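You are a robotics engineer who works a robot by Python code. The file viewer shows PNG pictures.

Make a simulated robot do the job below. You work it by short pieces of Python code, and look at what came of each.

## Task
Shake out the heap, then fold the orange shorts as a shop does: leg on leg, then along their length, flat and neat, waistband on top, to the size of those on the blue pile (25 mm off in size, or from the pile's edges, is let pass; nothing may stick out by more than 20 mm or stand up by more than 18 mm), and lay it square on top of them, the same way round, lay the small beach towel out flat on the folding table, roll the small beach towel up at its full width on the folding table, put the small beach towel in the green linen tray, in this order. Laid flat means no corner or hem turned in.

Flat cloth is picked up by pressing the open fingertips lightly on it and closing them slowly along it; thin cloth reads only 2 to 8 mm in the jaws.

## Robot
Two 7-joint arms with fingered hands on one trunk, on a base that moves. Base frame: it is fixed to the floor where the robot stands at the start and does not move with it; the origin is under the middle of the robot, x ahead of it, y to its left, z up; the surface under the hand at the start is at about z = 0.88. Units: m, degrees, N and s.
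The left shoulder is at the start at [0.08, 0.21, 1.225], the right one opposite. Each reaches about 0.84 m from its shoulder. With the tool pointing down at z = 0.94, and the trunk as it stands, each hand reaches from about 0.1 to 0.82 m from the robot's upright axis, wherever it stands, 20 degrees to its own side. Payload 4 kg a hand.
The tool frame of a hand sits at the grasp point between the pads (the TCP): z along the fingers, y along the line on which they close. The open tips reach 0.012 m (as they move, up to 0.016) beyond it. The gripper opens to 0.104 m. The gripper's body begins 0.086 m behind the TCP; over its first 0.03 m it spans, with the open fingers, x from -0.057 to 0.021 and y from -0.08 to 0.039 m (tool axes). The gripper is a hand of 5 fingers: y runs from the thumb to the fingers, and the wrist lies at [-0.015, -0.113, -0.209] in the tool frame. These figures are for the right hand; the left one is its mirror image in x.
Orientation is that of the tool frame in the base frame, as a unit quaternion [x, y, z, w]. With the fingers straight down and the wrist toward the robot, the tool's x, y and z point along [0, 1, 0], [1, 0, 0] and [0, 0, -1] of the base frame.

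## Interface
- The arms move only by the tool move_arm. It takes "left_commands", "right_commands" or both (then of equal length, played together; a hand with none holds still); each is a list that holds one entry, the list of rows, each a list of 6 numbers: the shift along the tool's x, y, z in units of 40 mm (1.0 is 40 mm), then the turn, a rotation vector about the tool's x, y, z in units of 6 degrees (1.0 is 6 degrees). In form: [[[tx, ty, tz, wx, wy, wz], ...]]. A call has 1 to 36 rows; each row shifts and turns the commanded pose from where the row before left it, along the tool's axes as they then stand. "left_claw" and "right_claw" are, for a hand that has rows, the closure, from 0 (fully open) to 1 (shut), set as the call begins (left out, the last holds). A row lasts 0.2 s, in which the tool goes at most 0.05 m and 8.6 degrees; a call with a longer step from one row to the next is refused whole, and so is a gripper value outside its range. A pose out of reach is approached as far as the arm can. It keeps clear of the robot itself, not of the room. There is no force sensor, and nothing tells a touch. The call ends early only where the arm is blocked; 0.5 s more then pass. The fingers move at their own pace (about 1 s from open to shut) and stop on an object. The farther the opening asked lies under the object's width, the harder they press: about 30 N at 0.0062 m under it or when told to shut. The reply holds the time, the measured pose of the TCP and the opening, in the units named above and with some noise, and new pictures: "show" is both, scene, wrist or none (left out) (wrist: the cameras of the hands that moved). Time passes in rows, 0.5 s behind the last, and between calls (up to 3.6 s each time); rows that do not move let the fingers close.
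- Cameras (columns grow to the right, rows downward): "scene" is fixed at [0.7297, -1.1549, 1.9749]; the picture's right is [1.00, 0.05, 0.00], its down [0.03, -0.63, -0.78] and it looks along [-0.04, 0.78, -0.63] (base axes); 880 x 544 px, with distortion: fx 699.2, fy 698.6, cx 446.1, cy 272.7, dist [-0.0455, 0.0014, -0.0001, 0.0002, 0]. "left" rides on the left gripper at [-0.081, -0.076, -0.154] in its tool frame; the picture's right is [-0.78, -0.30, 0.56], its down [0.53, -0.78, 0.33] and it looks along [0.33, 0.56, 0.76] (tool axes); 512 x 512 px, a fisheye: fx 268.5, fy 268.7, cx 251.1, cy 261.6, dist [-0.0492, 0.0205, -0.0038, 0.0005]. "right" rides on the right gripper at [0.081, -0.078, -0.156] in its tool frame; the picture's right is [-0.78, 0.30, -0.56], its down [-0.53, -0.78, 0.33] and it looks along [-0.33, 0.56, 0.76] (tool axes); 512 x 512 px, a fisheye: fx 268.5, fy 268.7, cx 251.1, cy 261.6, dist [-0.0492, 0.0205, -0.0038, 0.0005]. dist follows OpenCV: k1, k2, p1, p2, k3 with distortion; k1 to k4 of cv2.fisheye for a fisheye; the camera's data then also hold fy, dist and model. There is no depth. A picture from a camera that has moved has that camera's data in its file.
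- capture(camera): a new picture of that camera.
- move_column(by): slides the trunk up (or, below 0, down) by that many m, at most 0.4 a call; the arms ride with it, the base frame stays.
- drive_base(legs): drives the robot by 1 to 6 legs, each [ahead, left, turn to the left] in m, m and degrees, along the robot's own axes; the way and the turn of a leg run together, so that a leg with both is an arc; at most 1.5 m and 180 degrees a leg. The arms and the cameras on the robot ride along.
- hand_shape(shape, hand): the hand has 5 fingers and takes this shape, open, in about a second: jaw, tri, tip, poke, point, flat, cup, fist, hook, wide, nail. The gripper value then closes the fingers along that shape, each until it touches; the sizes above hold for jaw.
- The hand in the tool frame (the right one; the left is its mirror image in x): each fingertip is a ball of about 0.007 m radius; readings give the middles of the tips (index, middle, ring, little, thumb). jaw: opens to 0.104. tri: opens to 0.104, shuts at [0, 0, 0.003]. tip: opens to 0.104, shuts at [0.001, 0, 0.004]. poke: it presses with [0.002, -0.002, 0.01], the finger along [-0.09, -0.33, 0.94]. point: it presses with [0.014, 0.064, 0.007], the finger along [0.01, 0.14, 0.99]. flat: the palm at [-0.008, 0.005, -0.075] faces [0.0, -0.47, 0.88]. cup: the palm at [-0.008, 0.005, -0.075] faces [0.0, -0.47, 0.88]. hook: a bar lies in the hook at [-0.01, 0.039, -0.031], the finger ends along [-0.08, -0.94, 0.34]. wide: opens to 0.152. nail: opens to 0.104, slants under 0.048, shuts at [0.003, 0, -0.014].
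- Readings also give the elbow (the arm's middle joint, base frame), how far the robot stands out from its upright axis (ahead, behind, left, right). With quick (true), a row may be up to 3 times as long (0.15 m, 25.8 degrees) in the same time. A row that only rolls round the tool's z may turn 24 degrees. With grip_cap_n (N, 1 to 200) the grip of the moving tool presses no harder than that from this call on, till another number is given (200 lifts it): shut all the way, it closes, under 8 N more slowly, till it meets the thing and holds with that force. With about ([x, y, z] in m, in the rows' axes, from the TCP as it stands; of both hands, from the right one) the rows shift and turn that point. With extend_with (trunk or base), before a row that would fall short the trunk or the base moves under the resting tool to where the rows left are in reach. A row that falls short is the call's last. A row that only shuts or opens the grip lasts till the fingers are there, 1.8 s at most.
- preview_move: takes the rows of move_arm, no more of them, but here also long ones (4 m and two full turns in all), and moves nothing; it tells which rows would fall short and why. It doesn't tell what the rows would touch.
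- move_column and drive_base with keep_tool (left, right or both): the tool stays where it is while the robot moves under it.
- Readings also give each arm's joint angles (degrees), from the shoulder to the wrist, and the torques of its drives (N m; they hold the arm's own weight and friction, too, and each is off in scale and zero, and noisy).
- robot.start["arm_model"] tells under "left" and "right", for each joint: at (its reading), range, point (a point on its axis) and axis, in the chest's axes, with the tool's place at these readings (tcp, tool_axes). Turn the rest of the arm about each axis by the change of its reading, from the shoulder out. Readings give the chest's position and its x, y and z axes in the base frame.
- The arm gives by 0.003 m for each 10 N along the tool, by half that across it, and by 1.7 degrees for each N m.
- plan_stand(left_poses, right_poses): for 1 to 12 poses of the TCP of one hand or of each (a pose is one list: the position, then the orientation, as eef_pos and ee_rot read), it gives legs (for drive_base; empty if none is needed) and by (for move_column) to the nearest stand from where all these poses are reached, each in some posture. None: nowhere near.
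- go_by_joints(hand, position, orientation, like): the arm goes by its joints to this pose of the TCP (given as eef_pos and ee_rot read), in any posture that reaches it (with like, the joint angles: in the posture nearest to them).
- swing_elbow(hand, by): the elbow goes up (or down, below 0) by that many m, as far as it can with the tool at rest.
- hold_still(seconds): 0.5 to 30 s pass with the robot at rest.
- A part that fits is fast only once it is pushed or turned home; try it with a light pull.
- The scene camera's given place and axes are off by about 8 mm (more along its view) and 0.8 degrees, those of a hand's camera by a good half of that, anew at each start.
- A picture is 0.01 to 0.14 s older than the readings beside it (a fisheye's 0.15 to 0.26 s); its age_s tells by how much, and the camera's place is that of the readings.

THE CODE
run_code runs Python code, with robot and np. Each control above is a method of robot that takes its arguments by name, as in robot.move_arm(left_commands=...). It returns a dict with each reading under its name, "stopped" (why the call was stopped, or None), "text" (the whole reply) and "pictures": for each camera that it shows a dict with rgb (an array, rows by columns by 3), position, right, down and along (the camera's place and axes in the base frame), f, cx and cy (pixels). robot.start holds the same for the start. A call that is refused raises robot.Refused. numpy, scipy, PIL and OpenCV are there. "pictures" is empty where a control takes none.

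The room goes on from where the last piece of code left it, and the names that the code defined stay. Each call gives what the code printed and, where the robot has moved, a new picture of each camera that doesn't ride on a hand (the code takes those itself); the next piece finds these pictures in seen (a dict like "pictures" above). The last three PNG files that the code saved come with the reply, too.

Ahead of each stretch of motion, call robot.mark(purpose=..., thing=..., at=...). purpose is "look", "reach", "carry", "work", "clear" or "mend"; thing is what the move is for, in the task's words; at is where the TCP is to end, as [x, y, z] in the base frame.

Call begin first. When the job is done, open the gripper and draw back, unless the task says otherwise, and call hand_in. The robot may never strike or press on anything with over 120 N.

Request:
begin()

```text
The code runs in /workdir/runs/start0.
clock: 0.0
left_eef_pos: [0.5383, 0.0676, 1.2274]
left_ee_rot: [0.707, 0.707, -0.001, -0.001]
left_gripper_width: 0.1038
left_shape: jaw
left_fingertips: [[-0.0058, 0.0586, 0.0035], [0.0112, 0.0588, 0.0046], [0.0278, 0.0596, -0.0005], [0.0426, 0.057, -0.0184], [0.0002, -0.0588, 0.0022]]
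left_joint angles: [14.0, 94.2, -47.2, 83.3, 51.2, -113.5, 48.9]
left_joint torques: [-0.16, 12.57, 4.52, 0.62, -0.58, 0.77, -0.15]
left_elbow: [0.369, 0.2962, 1.2347]
right_eef_pos: [0.4997, -0.2907, 1.1206]
right_ee_rot: [0.707, 0.707, -0.001, 0.0]
right_gripper_width: 0.1034
right_shape: jaw
right_fingertips: [[0.0071, 0.0576, 0.0035], [-0.0112, 0.0579, 0.0036], [-0.0279, 0.0588, 0.0004], [-0.0442, 0.057, -0.0193], [-0.0002, -0.0588, 0.0014]]
right_joint angles: [40.4, 60.9, -27.8, 104.8, 38.9, -115.5, 14.0]
right_joint torques: [0.06, 9.8, 2.61, 0.7, -0.29, 1.16, 0.08]
right_elbow: [0.2643, -0.3815, 1.0638]
trunk travel left (down, up): [-0.6, 0.24]
robot x, y, heading: [-0.0002, -0.0, 0.1]
stands out: [0.615, 0.27, 0.37, 0.451]
chest position: [0.0048, -0.0003, 1.2253]
chest axes: [[1.0, 0.0, -0.003], [0.0, 1.0, 0.0006], [0.003, -0.0006, 1.0]]
at 0 s; pictures: scene
```

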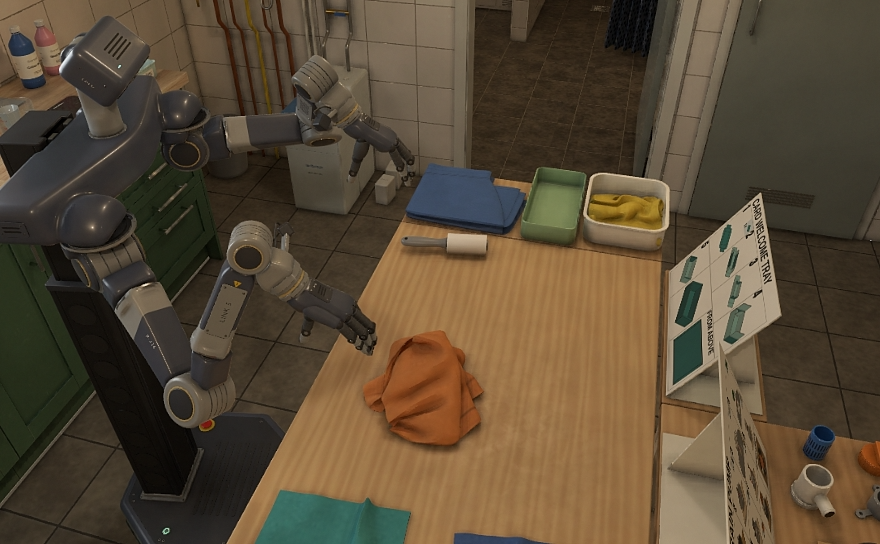

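```python
from PIL import Image
import cv2, json
print(robot.start.keys())
for c in ['scene','left','right']:
    r=robot.capture(camera=c)
    p=r['pictures'][c]
    print(c,{k:v for k,v in p.items() if k!='rgb'})
    im=Image.fromarray(p['rgb'])
    im=im.resize((im.width*2,im.height*2),Image.LANCZOS)
    im.save(f'{c}0.png')
print(r['text'])
print(robot.start['arm_model'])
```

```text
dict_keys(['stopped', 'text', 'clock', 'left_eef_pos', 'left_ee_rot', 'left_gripper_width', 'left_shape', 'left_fingertips', 'left_joint angles', 'left_joint torques', 'left_elbow', 'right_eef_pos', 'right_ee_rot', 'right_gripper_width', 'right_shape', 'right_fingertips', 'right_joint angles', 'right_joint torques', 'right_elbow', 'trunk travel left (down, up)', 'robot x, y, heading', 'stands out', 'chest position', 'chest axes', 'pictures', 'arm_model'])
scene {'position': array([ 0.7297, -1.1549,  1.9749]), 'right': array([0.9989, 0.0473, 0.    ]), 'down': array([ 0.0297, -0.6275, -0.778 ]), 'along': array([-0.0368,  0.7772, -0.6282]), 'f': 699.2, 'cx': 446.1, 'cy': 272.7, 'fy': 698.6, 'dist': array([-0.0455,  0.0014, -0.0001,  0.0002,  0.    ]), 'model': 'radial', 'age_s': 0.051}
left {'position': array([ 0.463 , -0.0138,  1.3812]), 'right': array([-0.2961, -0.7747, -0.5588]), 'down': array([-0.7773,  0.5354, -0.3304]), 'along': array([ 0.5551,  0.3365, -0.7607]), 'f': 268.5, 'cx': 251.1, 'cy': 261.6, 'fy': 268.7, 'dist': array([-0.0492,  0.0205, -0.0038,  0.0005]), 'model': 'fisheye', 'age_s': 0.223}
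right {'position': array([ 0.4214, -0.21  ,  1.2757]), 'right': array([ 0.2952, -0.7767,  0.5563]), 'down': array([-0.777 , -0.534 , -0.3332]), 'along': array([ 0.5559, -0.3339, -0.7612]), 'f': 268.5, 'cx': 251.1, 'cy': 261.6, 'fy': 268.7, 'dist': array([-0.0492,  0.0205, -0.0038,  0.0005]), 'model': 'fisheye', 'age_s': 0.188}
taken
{'left': {'at': [14.01, 94.21, -47.2, 83.34, 51.15, -113.49, 48.9], 'range': [[-107.0, 107.0], [-66.0, 124.0], [-147.0, 147.0], [2.0, 147.0], [-164.0, 164.0], [-115.0, 115.0], [-172.0, 172.0]], 'point': [[0.0761, 0.2108, 0.0702], [0.0763, 0.2107, 0.0002], [0.1634, 0.2325, 0.0071], [0.364, 0.2977, 0.0095], [0.368, 0.2249, 0.0751], [0.4167, 0.084, 0.2143], [0.4591, 0.084, 0.1586]], 'axis': [[-0.003, 0.0006, 1.0], [0.2422, -0.9702, 0.0013], [-0.9674, -0.2415, -0.0761], [0.2189, -0.6466, -0.7308], [-0.2387, 0.6907, -0.6826], [-0.5995, -0.6578, -0.4559], [-0.6055, 0.0003, 0.7958]], 'slides': [False, False, False, False, False, False, False], 'tcp': [0.5311, 0.0689, 0.0056], 'tool_axes': [[-0.0003, 1.0, -0.0006], [1.0, 0.0003, 0.0047], [0.0047, -0.0006, -1.0]]}, 'right': {'at': [40.38, 60.9, -27.78, 104.79, 38.86, -115.49, 14.01], 'range': [[-107.0, 107.0], [-66.0, 124.0], [-147.0, 147.0], [2.0, 147.0], [-164.0, 164.0], [-115.0, 115.0], [-172.0, 172.0]], 'point': [[0.0761, -0.2092, 0.0705], [0.0763, -0.2093, 0.0005], [0.1364, -0.2602, -0.0431], [0.2639, -0.3807, -0.1602], [0.2897, -0.3491, -0.0711], [0.3787, -0.3045, 0.107], [0.4211, -0.3045, 0.0513]], 'axis': [[0.003, -0.0006, -1.0], [-0.6478, -0.7618, -0.0015], [0.6671, -0.5663, -0.484], [-0.4017, -0.8206, 0.4065], [0.4363, 0.2188, 0.8728], [0.1924, -0.9702, 0.147], [0.6057, -0.0004, -0.7957]], 'slides': [False, False, False, False, False, False, False], 'tcp': [0.4932, -0.2896, -0.1017], 'tool_axes':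 [[0.0002, 1.0, -0.0004], [1.0, -0.0002, 0.0049], [0.0049, -0.0004, -1.0]]}}
at 0 s; pictures: scene0.png, left0.png, right0.png
```

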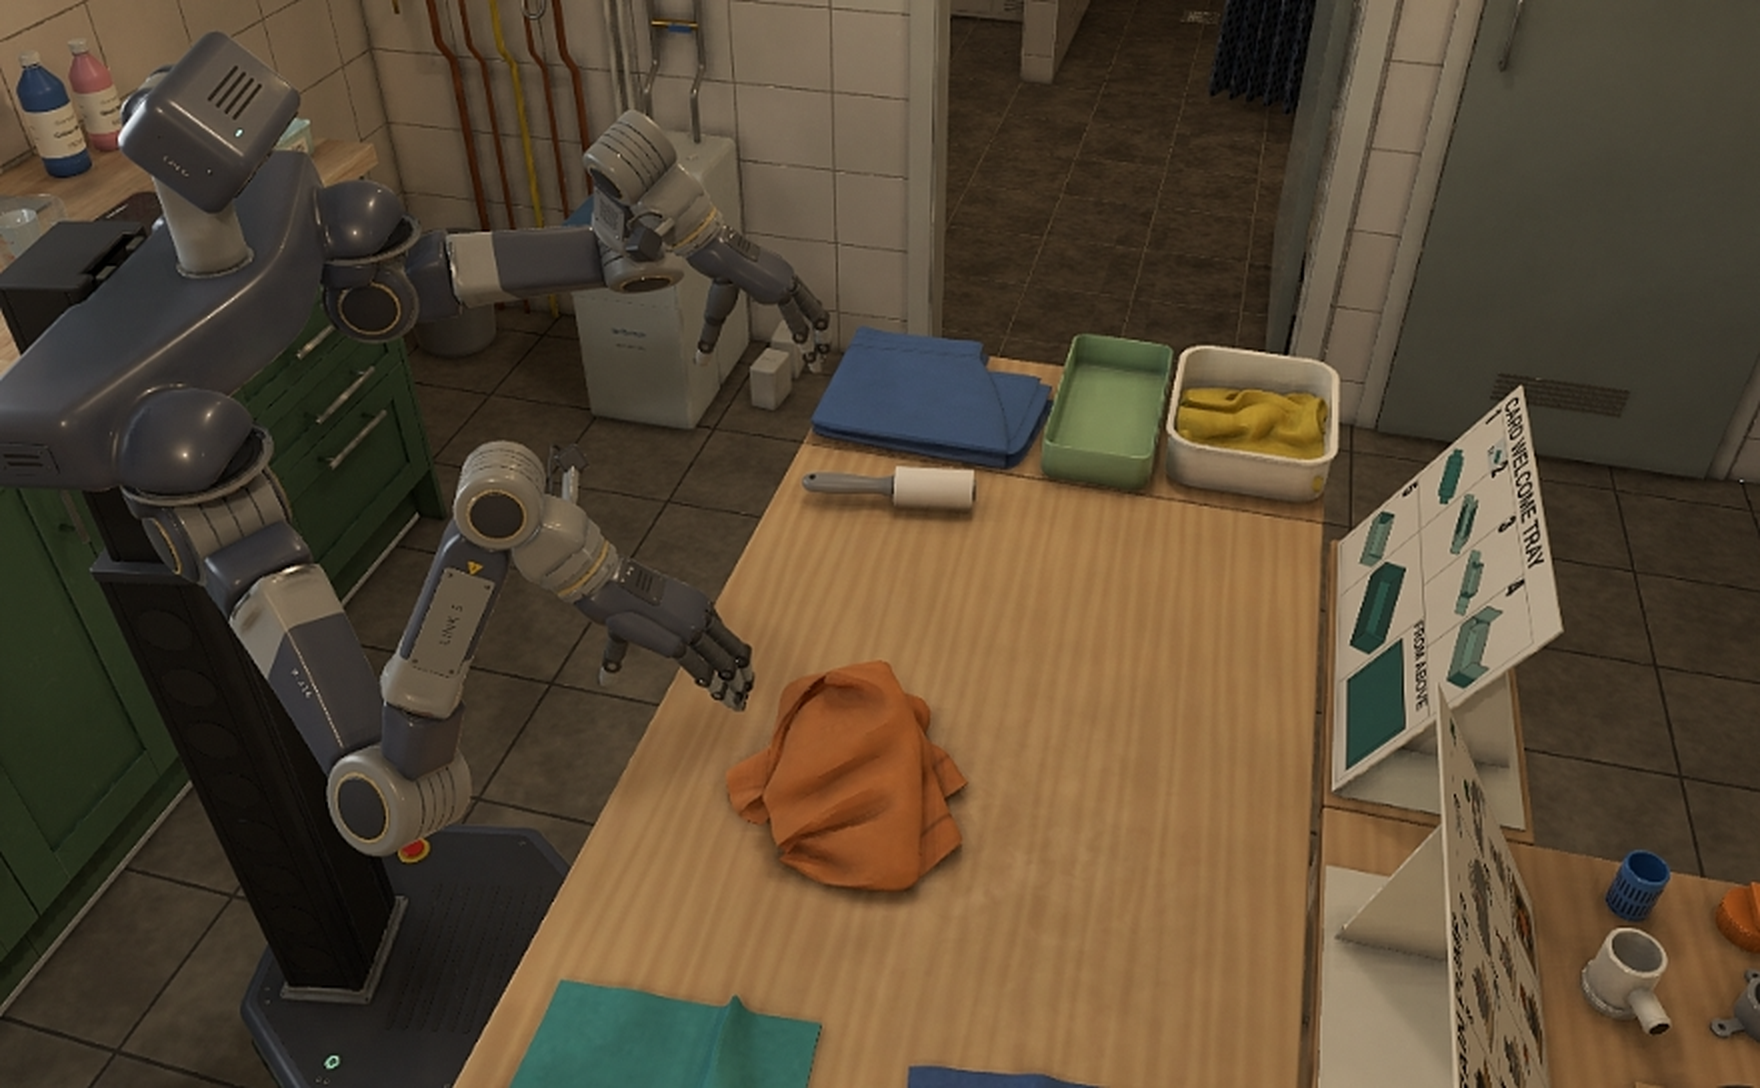

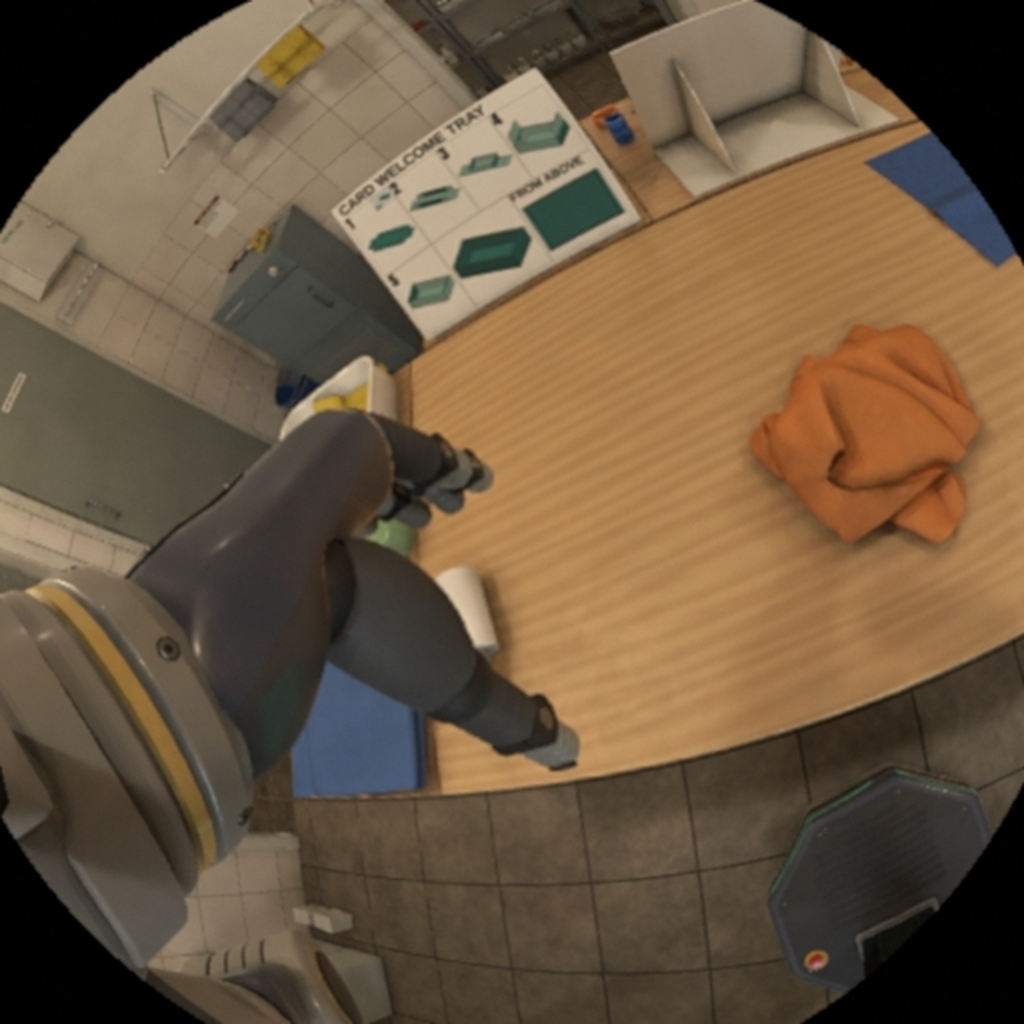

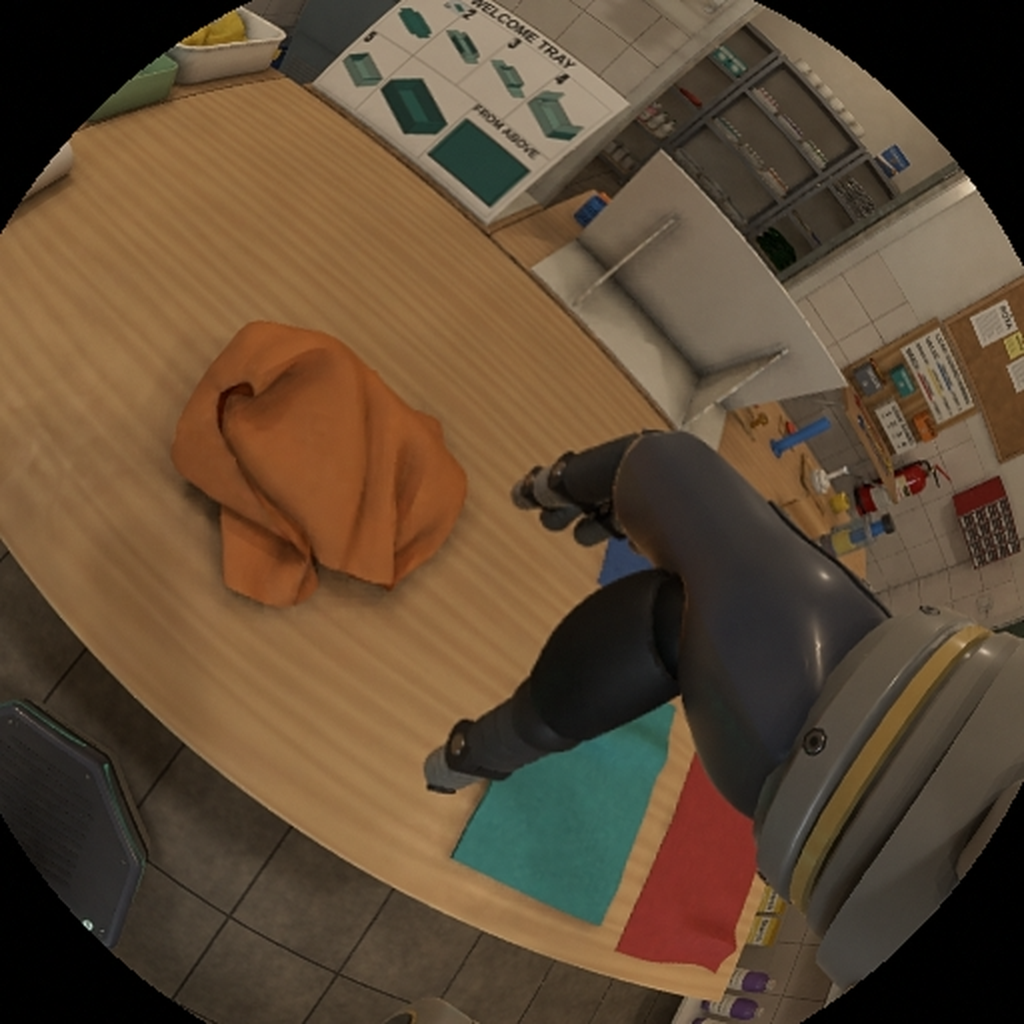

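```python
from scipy.spatial.transform import Rotation as Rot
def proj(p,P):
    P=np.asarray(P,float); sh=P.shape[:-1]
    d=P.reshape(-1,3)-p['position']
    x=d@p['right'];y=d@p['down'];z=d@p['along']
    k=p['dist']
    if p['model']=='fisheye':
        r=np.hypot(x,y); th=np.arctan2(r,z)
        td=th*(1+k[0]*th**2+k[1]*th**4+k[2]*th**6+k[3]*th**8)
        s=td/np.maximum(r,1e-9)
        u=p['f']*x*s+p['cx']; v=p['fy']*y*s+p['cy']
        bad=th>1.35
    else:
        zz=np.maximum(z,1e-6)
        a=x/zz;b=y/zz;r2=a*a+b*b
        rad=1+k[0]*r2+k[1]*r2**2+k[4]*r2**3
        xd=a*rad+2*k[2]*a*b+k[3]*(r2+2*a*a); yd=b*rad+k[2]*(r2+2*b*b)+2*k[3]*a*b
        u=p['f']*xd+p['cx'];v=p['fy']*yd+p['cy']
        bad=(z<=0)|(r2>2)
    u=np.where(bad,-1e3,u);v=np.where(bad,-1e3,v)
    return np.stack([u,v],-1).reshape(sh+(2,))
def ray(p,u,v):
    K=np.array([[p['f'],0,p['cx']],[0,p['fy'],p['cy']],[0,0,1.]])
    if p['model']=='fisheye':
        a=(u-p['cx'])/p['f'];b=(v-p['cy'])/p['fy'];td=np.hypot(a,b);th=td;k=p['dist']
        for _ in range(20):
            th=td/(1+k[0]*th**2+k[1]*th**4+k[2]*th**6+k[3]*th**8)
        d=np.array([np.sin(th)*a/max(td,1e-9),np.sin(th)*b/max(td,1e-9),np.cos(th)])
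    else:
        q=cv2.undistortPoints(np.array([[[u,v]]],float),K,np.array(p['dist'],float))[0,0]
        d=np.array([q[0],q[1],1]);d/=np.linalg.norm(d)
    return d[0]*p['right']+d[1]*p['down']+d[2]*p['along']
def onz(p,u,v,z=0.88):
    d=ray(p,u,v);t=(z-p['position'][2])/d[2];return p['position']+t*d
def tri(*obs):
    A=np.zeros((3,3));b=np.zeros(3)
    for p,u,v in obs:
        d=ray(p,u,v);M=np.eye(3)-np.outer(d,d);A+=M;b+=M@p['position']
    X=np.linalg.solve(A,b)
    return X,[np.linalg.norm(np.cross(ray(p,u,v),X-p['position'])) for p,u,v in obs]
def ortho(p,xr=(0.25,1.15),yr=(-0.9,0.9),z=0.88,s=1000,grid=0.1,name=None,gain=1.0):
    # top view: up = +x, left = +y
    ys=np.arange(yr[1],yr[0],-1/s);xs=np.arange(xr[1],xr[0],-1/s)
    Y,X=np.meshgrid(ys,xs)
    uv=proj(p,np.stack([X,Y,np.full_like(X,z)],-1)).astype(np.float32)
    im=cv2.remap(p['rgb'],uv[...,0],uv[...,1],cv2.INTER_CUBIC)
    im=np.clip(im.astype(float)*gain,0,255).astype(np.uint8)
    if grid:
        ov=im.copy()
        for x in np.arange(np.ceil(xr[0]/grid-1e-6)*grid,xr[1],grid):
            r=int(round((xr[1]-x)*s));cv2.line(ov,(0,r),(im.shape[1],r),(255,255,255),1)
        for y in np.arange(np.ceil(yr[0]/grid-1e-6)*grid,yr[1],grid):
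            c=int(round((yr[1]-y)*s));cv2.line(ov,(c,0),(c,im.shape[0]),(255,255,255),1)
        im=cv2.addWeighted(im,0.75,ov,0.25,0)
        for x in np.arange(np.ceil(xr[0]/grid-1e-6)*grid,xr[1],grid):
            r=int(round((xr[1]-x)*s));cv2.putText(im,f'{x:.2f}',(2,r-2),0,0.45,(255,255,0),1)
        for y in np.arange(np.ceil(yr[0]/grid-1e-6)*grid,yr[1],grid):
            c=int(round((yr[1]-y)*s));cv2.putText(im,f'{y:.2f}',(c+2,12),0,0.45,(0,255,255),1)
    if name: Image.fromarray(im).save(name)
    return im
def cap(c): return robot.capture(camera=c)['pictures'][c]
def capavg(c,n=4):
    ps=[cap(c) for _ in range(n)]
    p=dict(ps[-1]);p['rgb']=np.mean([q['rgb'] for q in ps],0).round().astype(np.uint8)
    for k in ['position','right','down','along']: p[k]=np.mean([q[k] for q in ps],0)
    return p
def crop(p,box,k=4,name='crop.png',gain=1.0):
    a=np.clip(p['rgb'].astype(float)*gain,0,255).astype(np.uint8)
    im=Image.fromarray(a).crop(box);im=im.resize((im.width*k,im.height*k),Image.BICUBIC)
    if name: im.save(name)
    return np.array(im)
S0=capavg('scene',6);L0=capavg('left');R0=capavg('right')
ortho(S0,name='a.png',gain=1.3);ortho(L0,name='b.png',gain=1.2);ortho(R0,name='c.png',gain=1.3)
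```

```text
at 0 s; pictures: a.png, b.png, c.png
```

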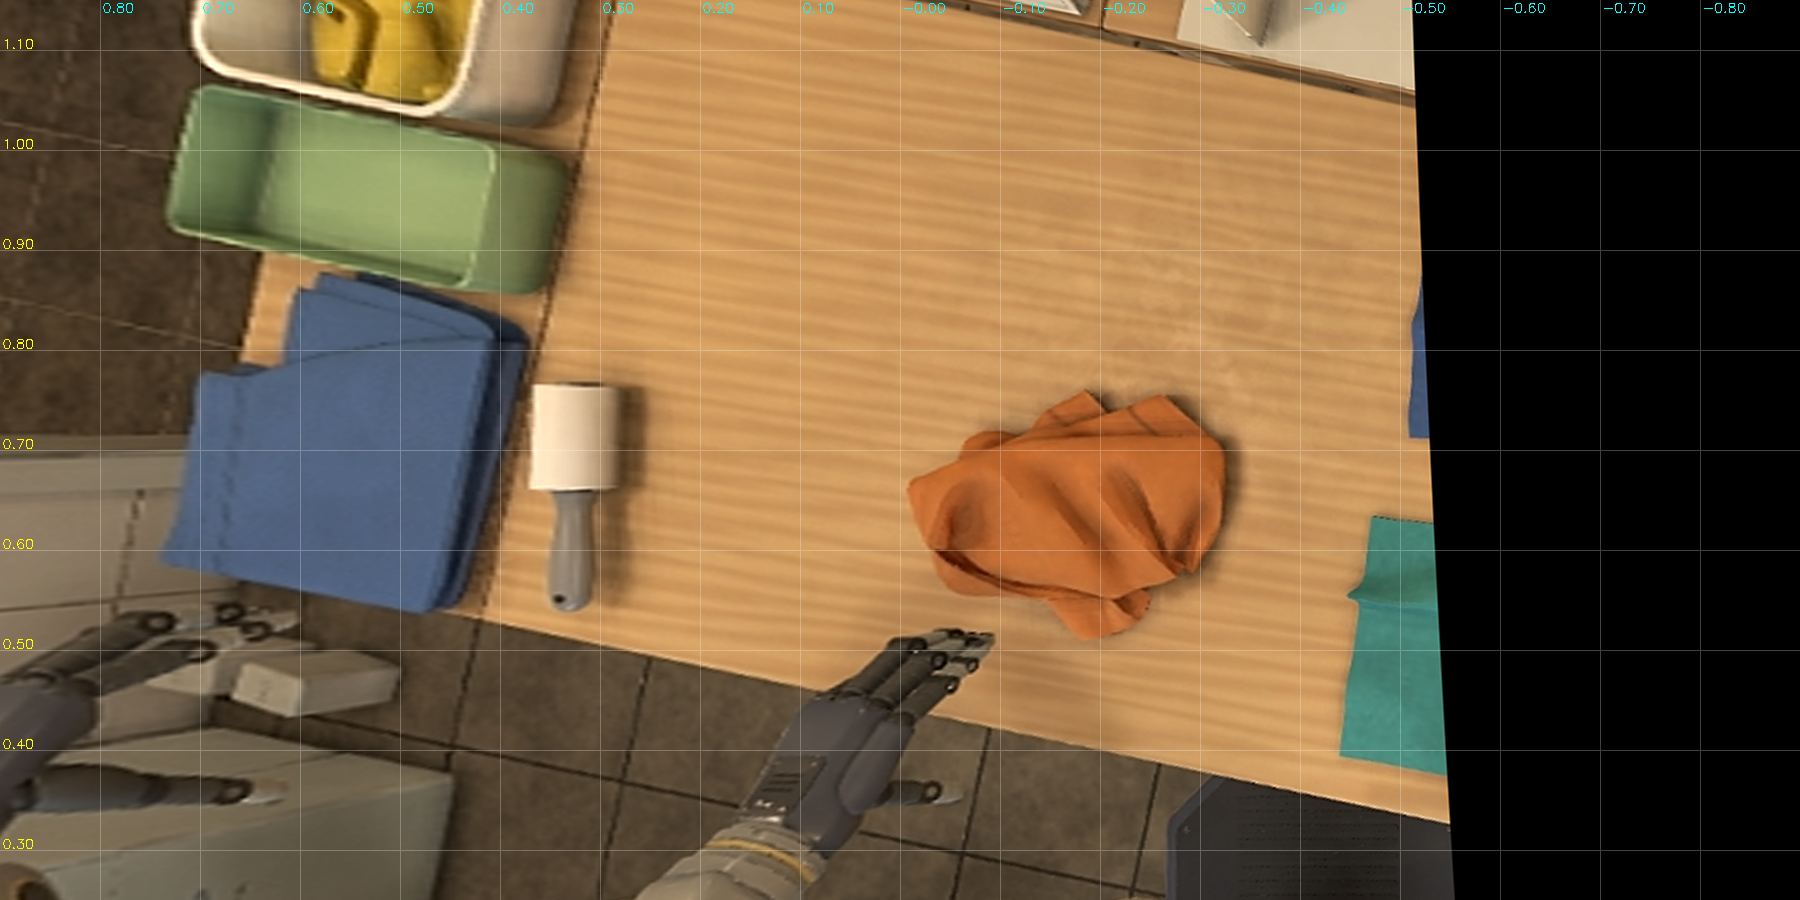

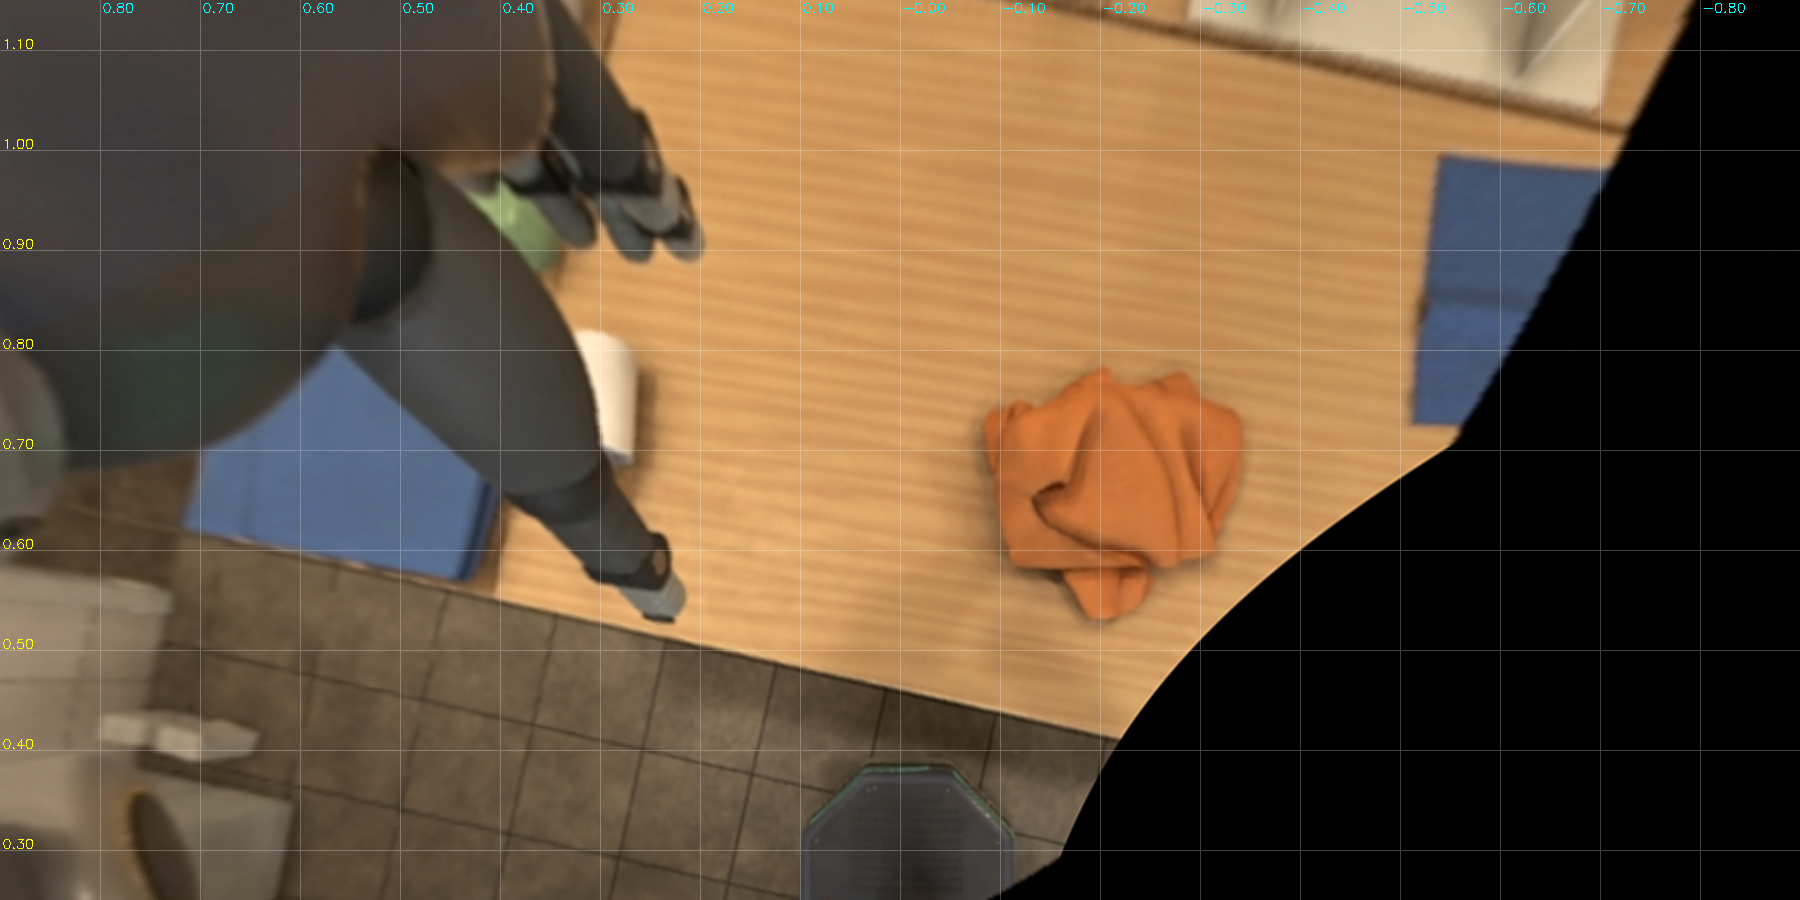

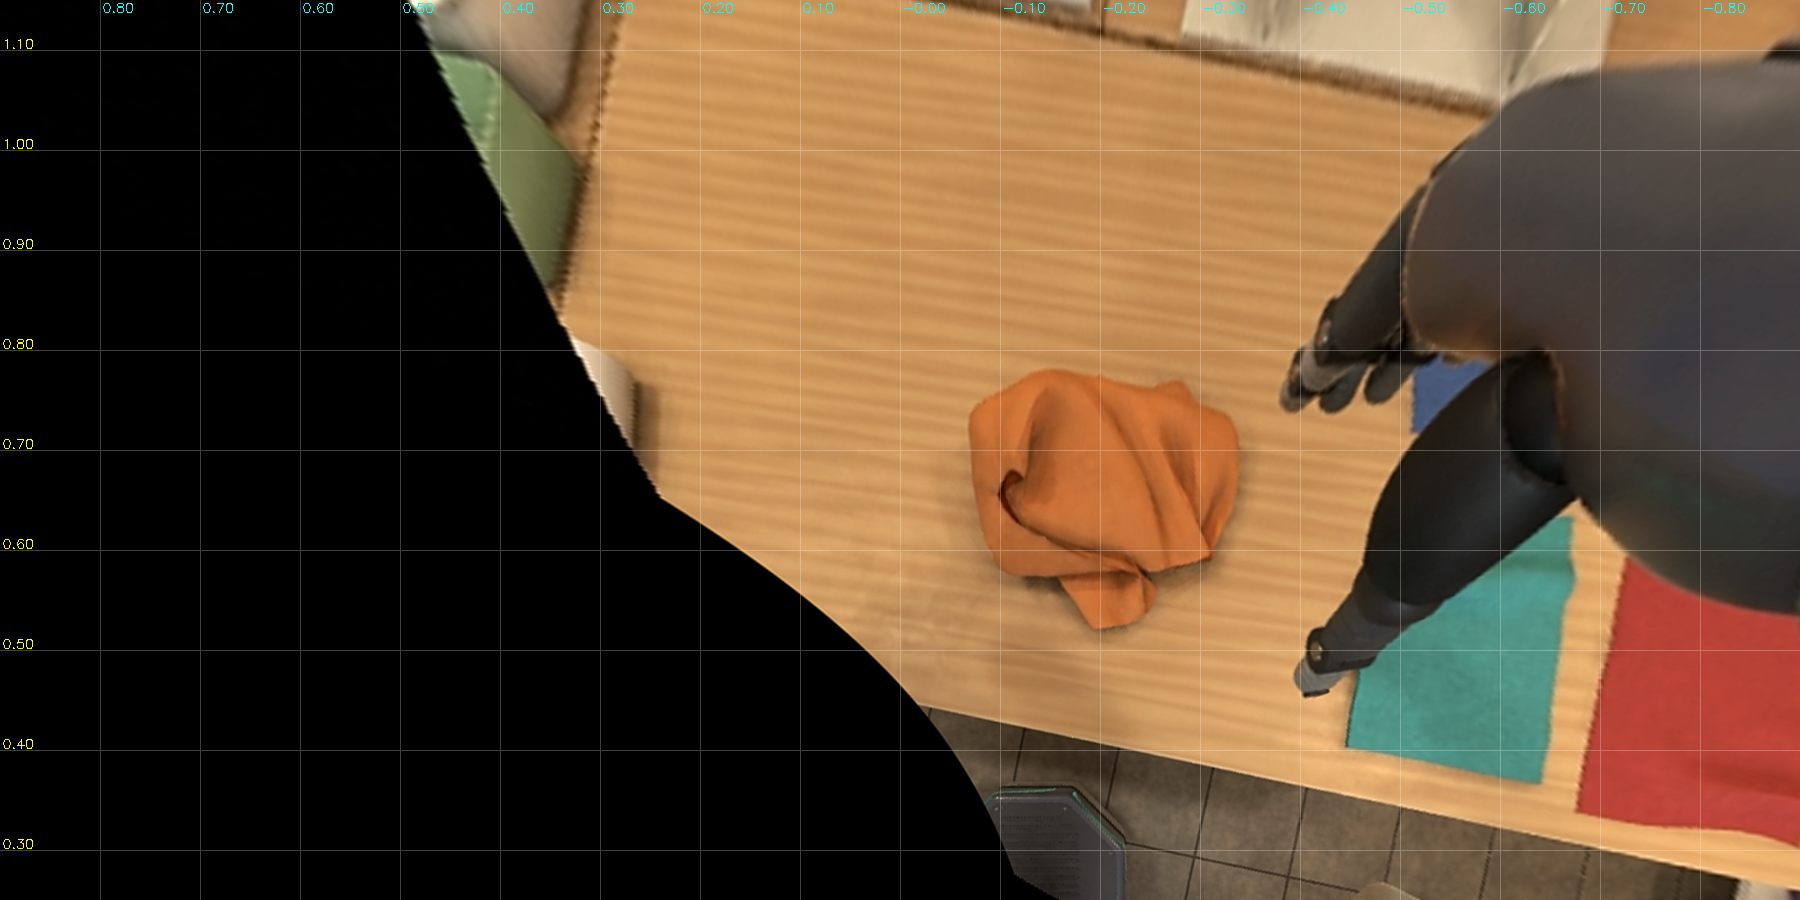

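```python
S0=capavg('scene',12)
crop(S0,(390,145,690,275),6,'a.png',1.4);crop(S0,(345,315,505,460),8,'b.png',1.4);crop(R0,(70,140,260,320),6,'c.png',1.4)
```

```text
at 0 s; pictures: a.png, b.png, c.png
```

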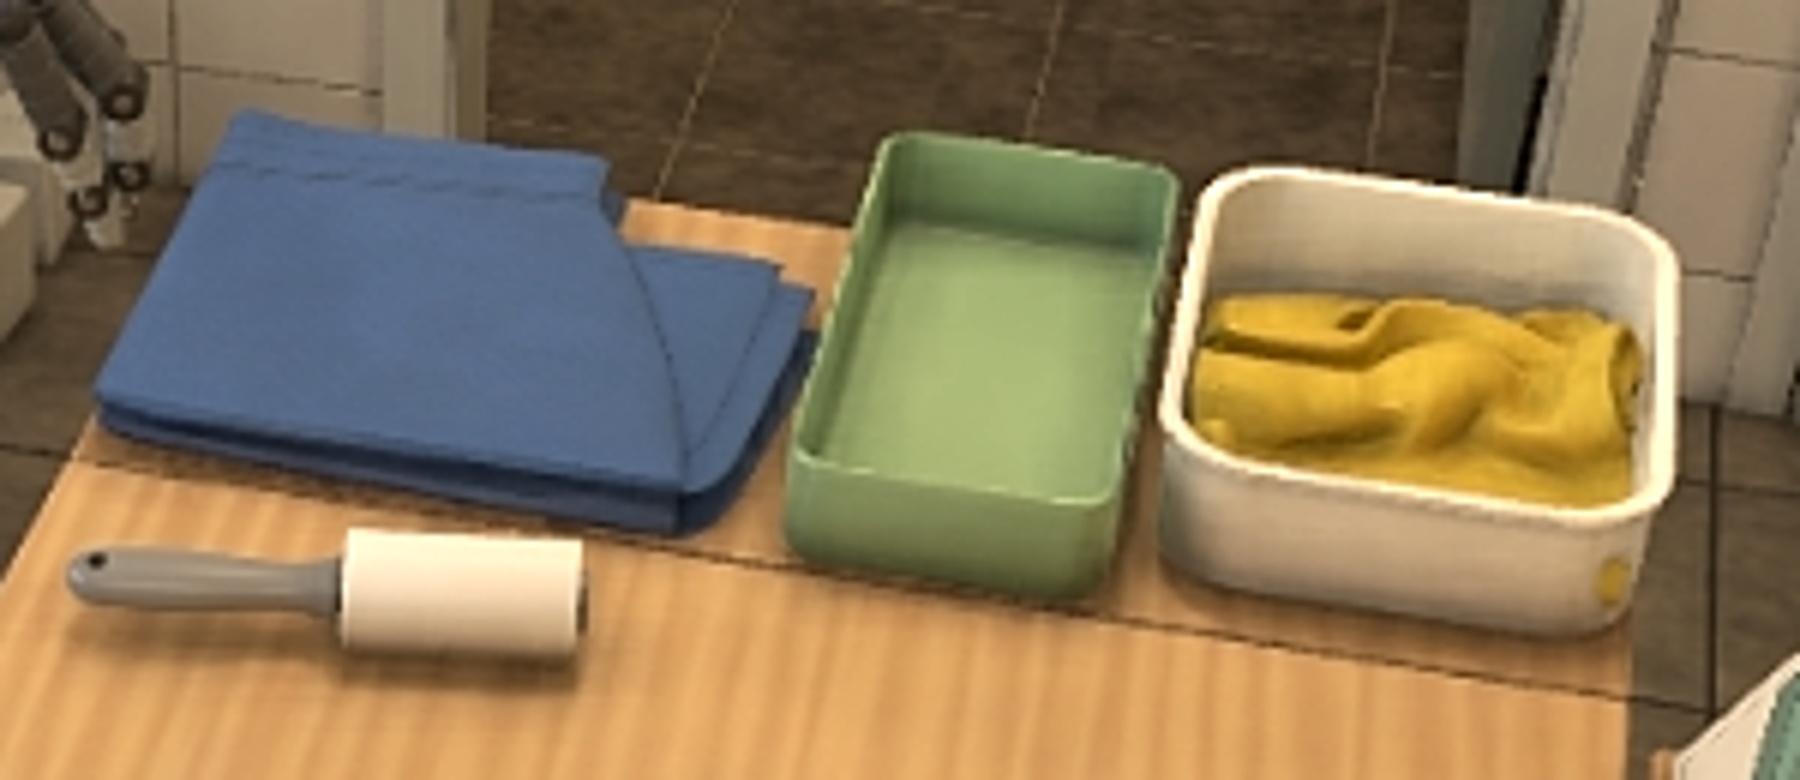

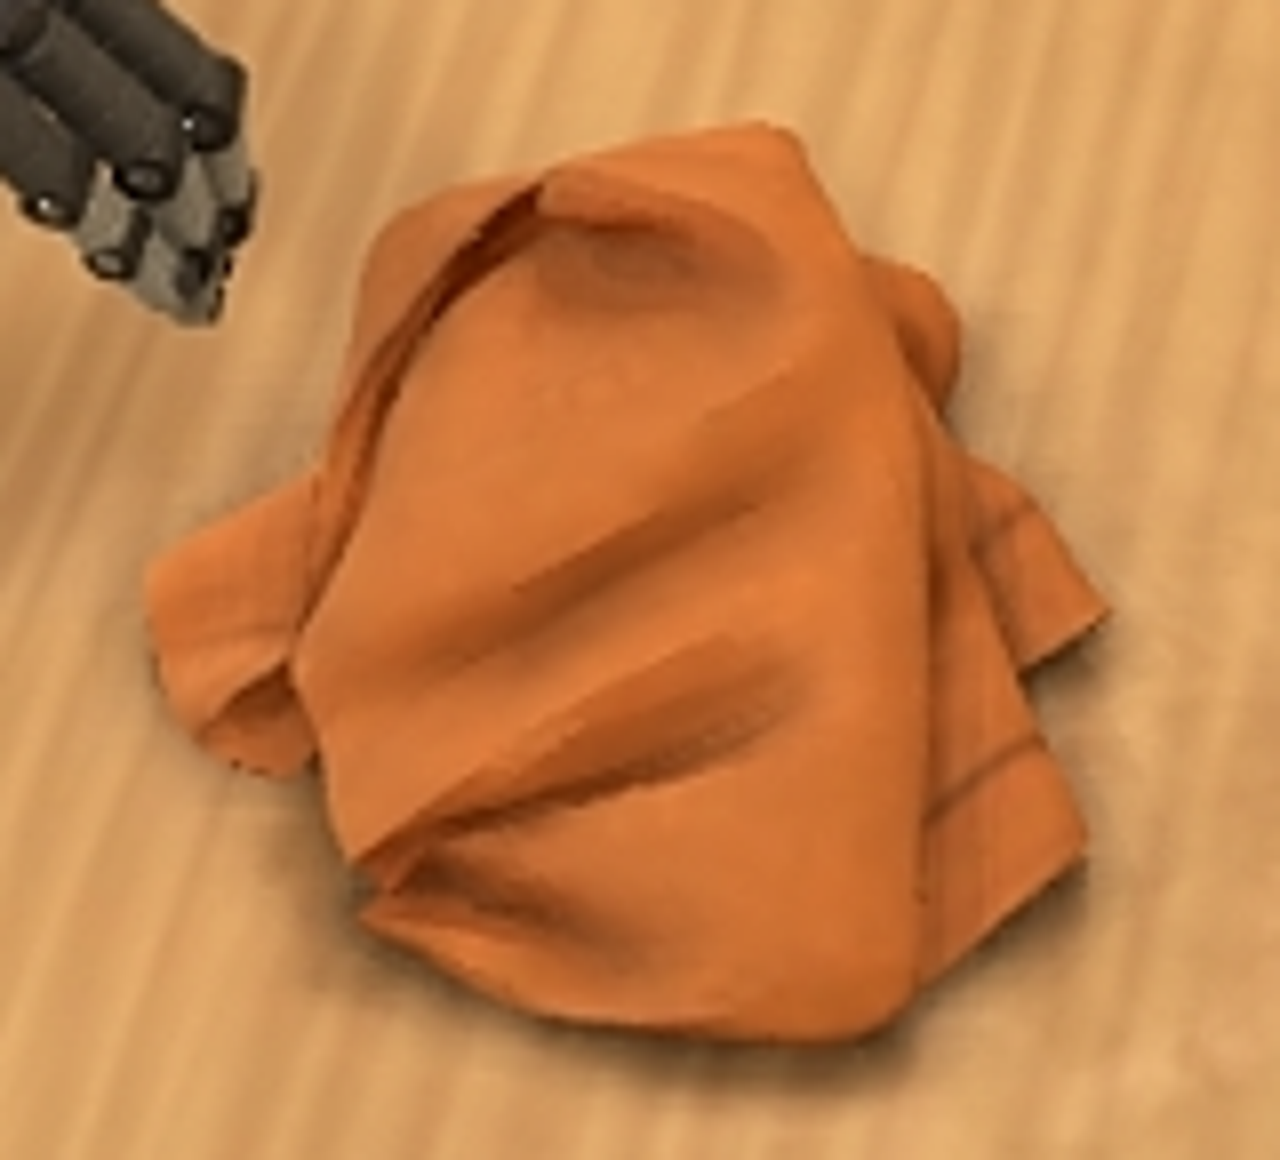

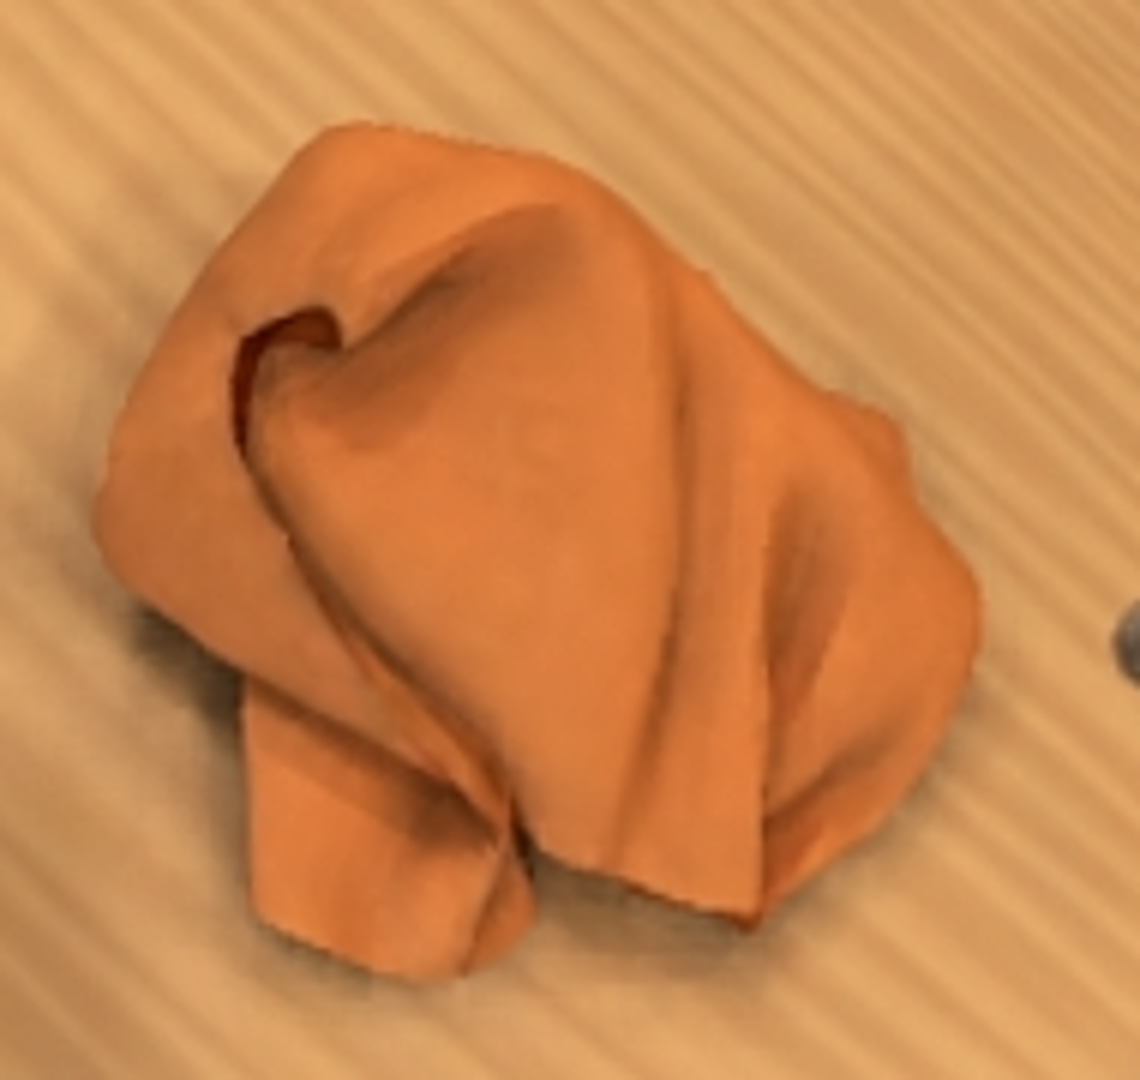

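```python
L0=capavg('left',8);R0=capavg('right',8)
def undist(p,center,fov=60,n=900,name=None,gain=1.3,up=(0,0,1)):
    d=np.array(center,float)-p['position'];d/=np.linalg.norm(d)
    r=np.cross(d,up);r/=np.linalg.norm(r);dn=np.cross(d,r)
    f=n/2/np.tan(np.radians(fov/2))
    U,V=np.meshgrid(np.arange(n)-n/2,np.arange(n)-n/2)
    P=p['position']+d+U[...,None]/f*r+V[...,None]/f*dn
    uv=proj(p,P).astype(np.float32)
    im=cv2.remap(p['rgb'],uv[...,0],uv[...,1],cv2.INTER_CUBIC)
    im=np.clip(im*gain,0,255).astype(np.uint8)
    q=dict(rgb=im,position=p['position'],right=r,down=dn,along=d,f=f,fy=f,cx=n/2,cy=n/2,dist=np.zeros(5),model='radial')
    if name: Image.fromarray(im).save(name)
    return q
print(tri((S0,280.5,490),(R0,226.5,428.5)))
print(tri((S0,454.5,533),(R0,299.5,291),(L0,499,133)))
print(tri((S0,659.5,404),(R0,245.5,115),(L0,324,111)))
print(tri((L0,446,384),(R0,10,351)))
print(tri((S0,207,425),(L0,408.5,480)))
a=undist(L0,(0.66,-0.2,0.9),40,800,up=(1,0,0));b=undist(R0,(0.66,-0.2,0.9),45,800,up=(1,0,0))
Image.fromarray(np.hstack([a['rgb'],b['rgb']])).save('a.png')
# project fingertips into the scene
def pose(r,h): return np.array(r[h+'_eef_pos'],float),Rot.from_quat(r[h+'_ee_rot'])
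r=robot.start
im=crop(S0,(280,140,440,370),6,None,1.5).copy()
for h in ['left','right']:
    p,R=pose(r,h)
    for t in r[h+'_fingertips']:
        u,v=proj(S0,p+R.apply(t));cv2.circle(im,(int((u-280+.5)*6),int((v-140+.5)*6)),4,(255,0,0),-1)
Image.fromarray(im).save('b.png')
```

```text
(array([ 0.40136078, -0.44464201,  0.88757863]), [np.float64(0.003093908510066355), np.float64(0.003093626868657112)])
(array([ 0.71711814, -0.51079349,  0.88456129]), [np.float64(0.003710088239085269), np.float64(0.001449271344323822), np.float64(0.005127825406370903)])
(array([ 1.12384709, -0.19976571,  0.88506282]), [np.float64(0.008533294532834267), np.float64(0.0020766445898665904), np.float64(0.007364474902715924)])
(array([ 0.34896028, -0.06059162,  0.74717303]), [np.float64(0.011473659278636174), np.float64(0.011472545643793868)])
(array([-0.06224835,  0.18099557,  0.25622159]), [np.float64(0.012311061705319785), np.float64(0.012311130571899415)])
at 0 s; pictures: a.png, b.png
```

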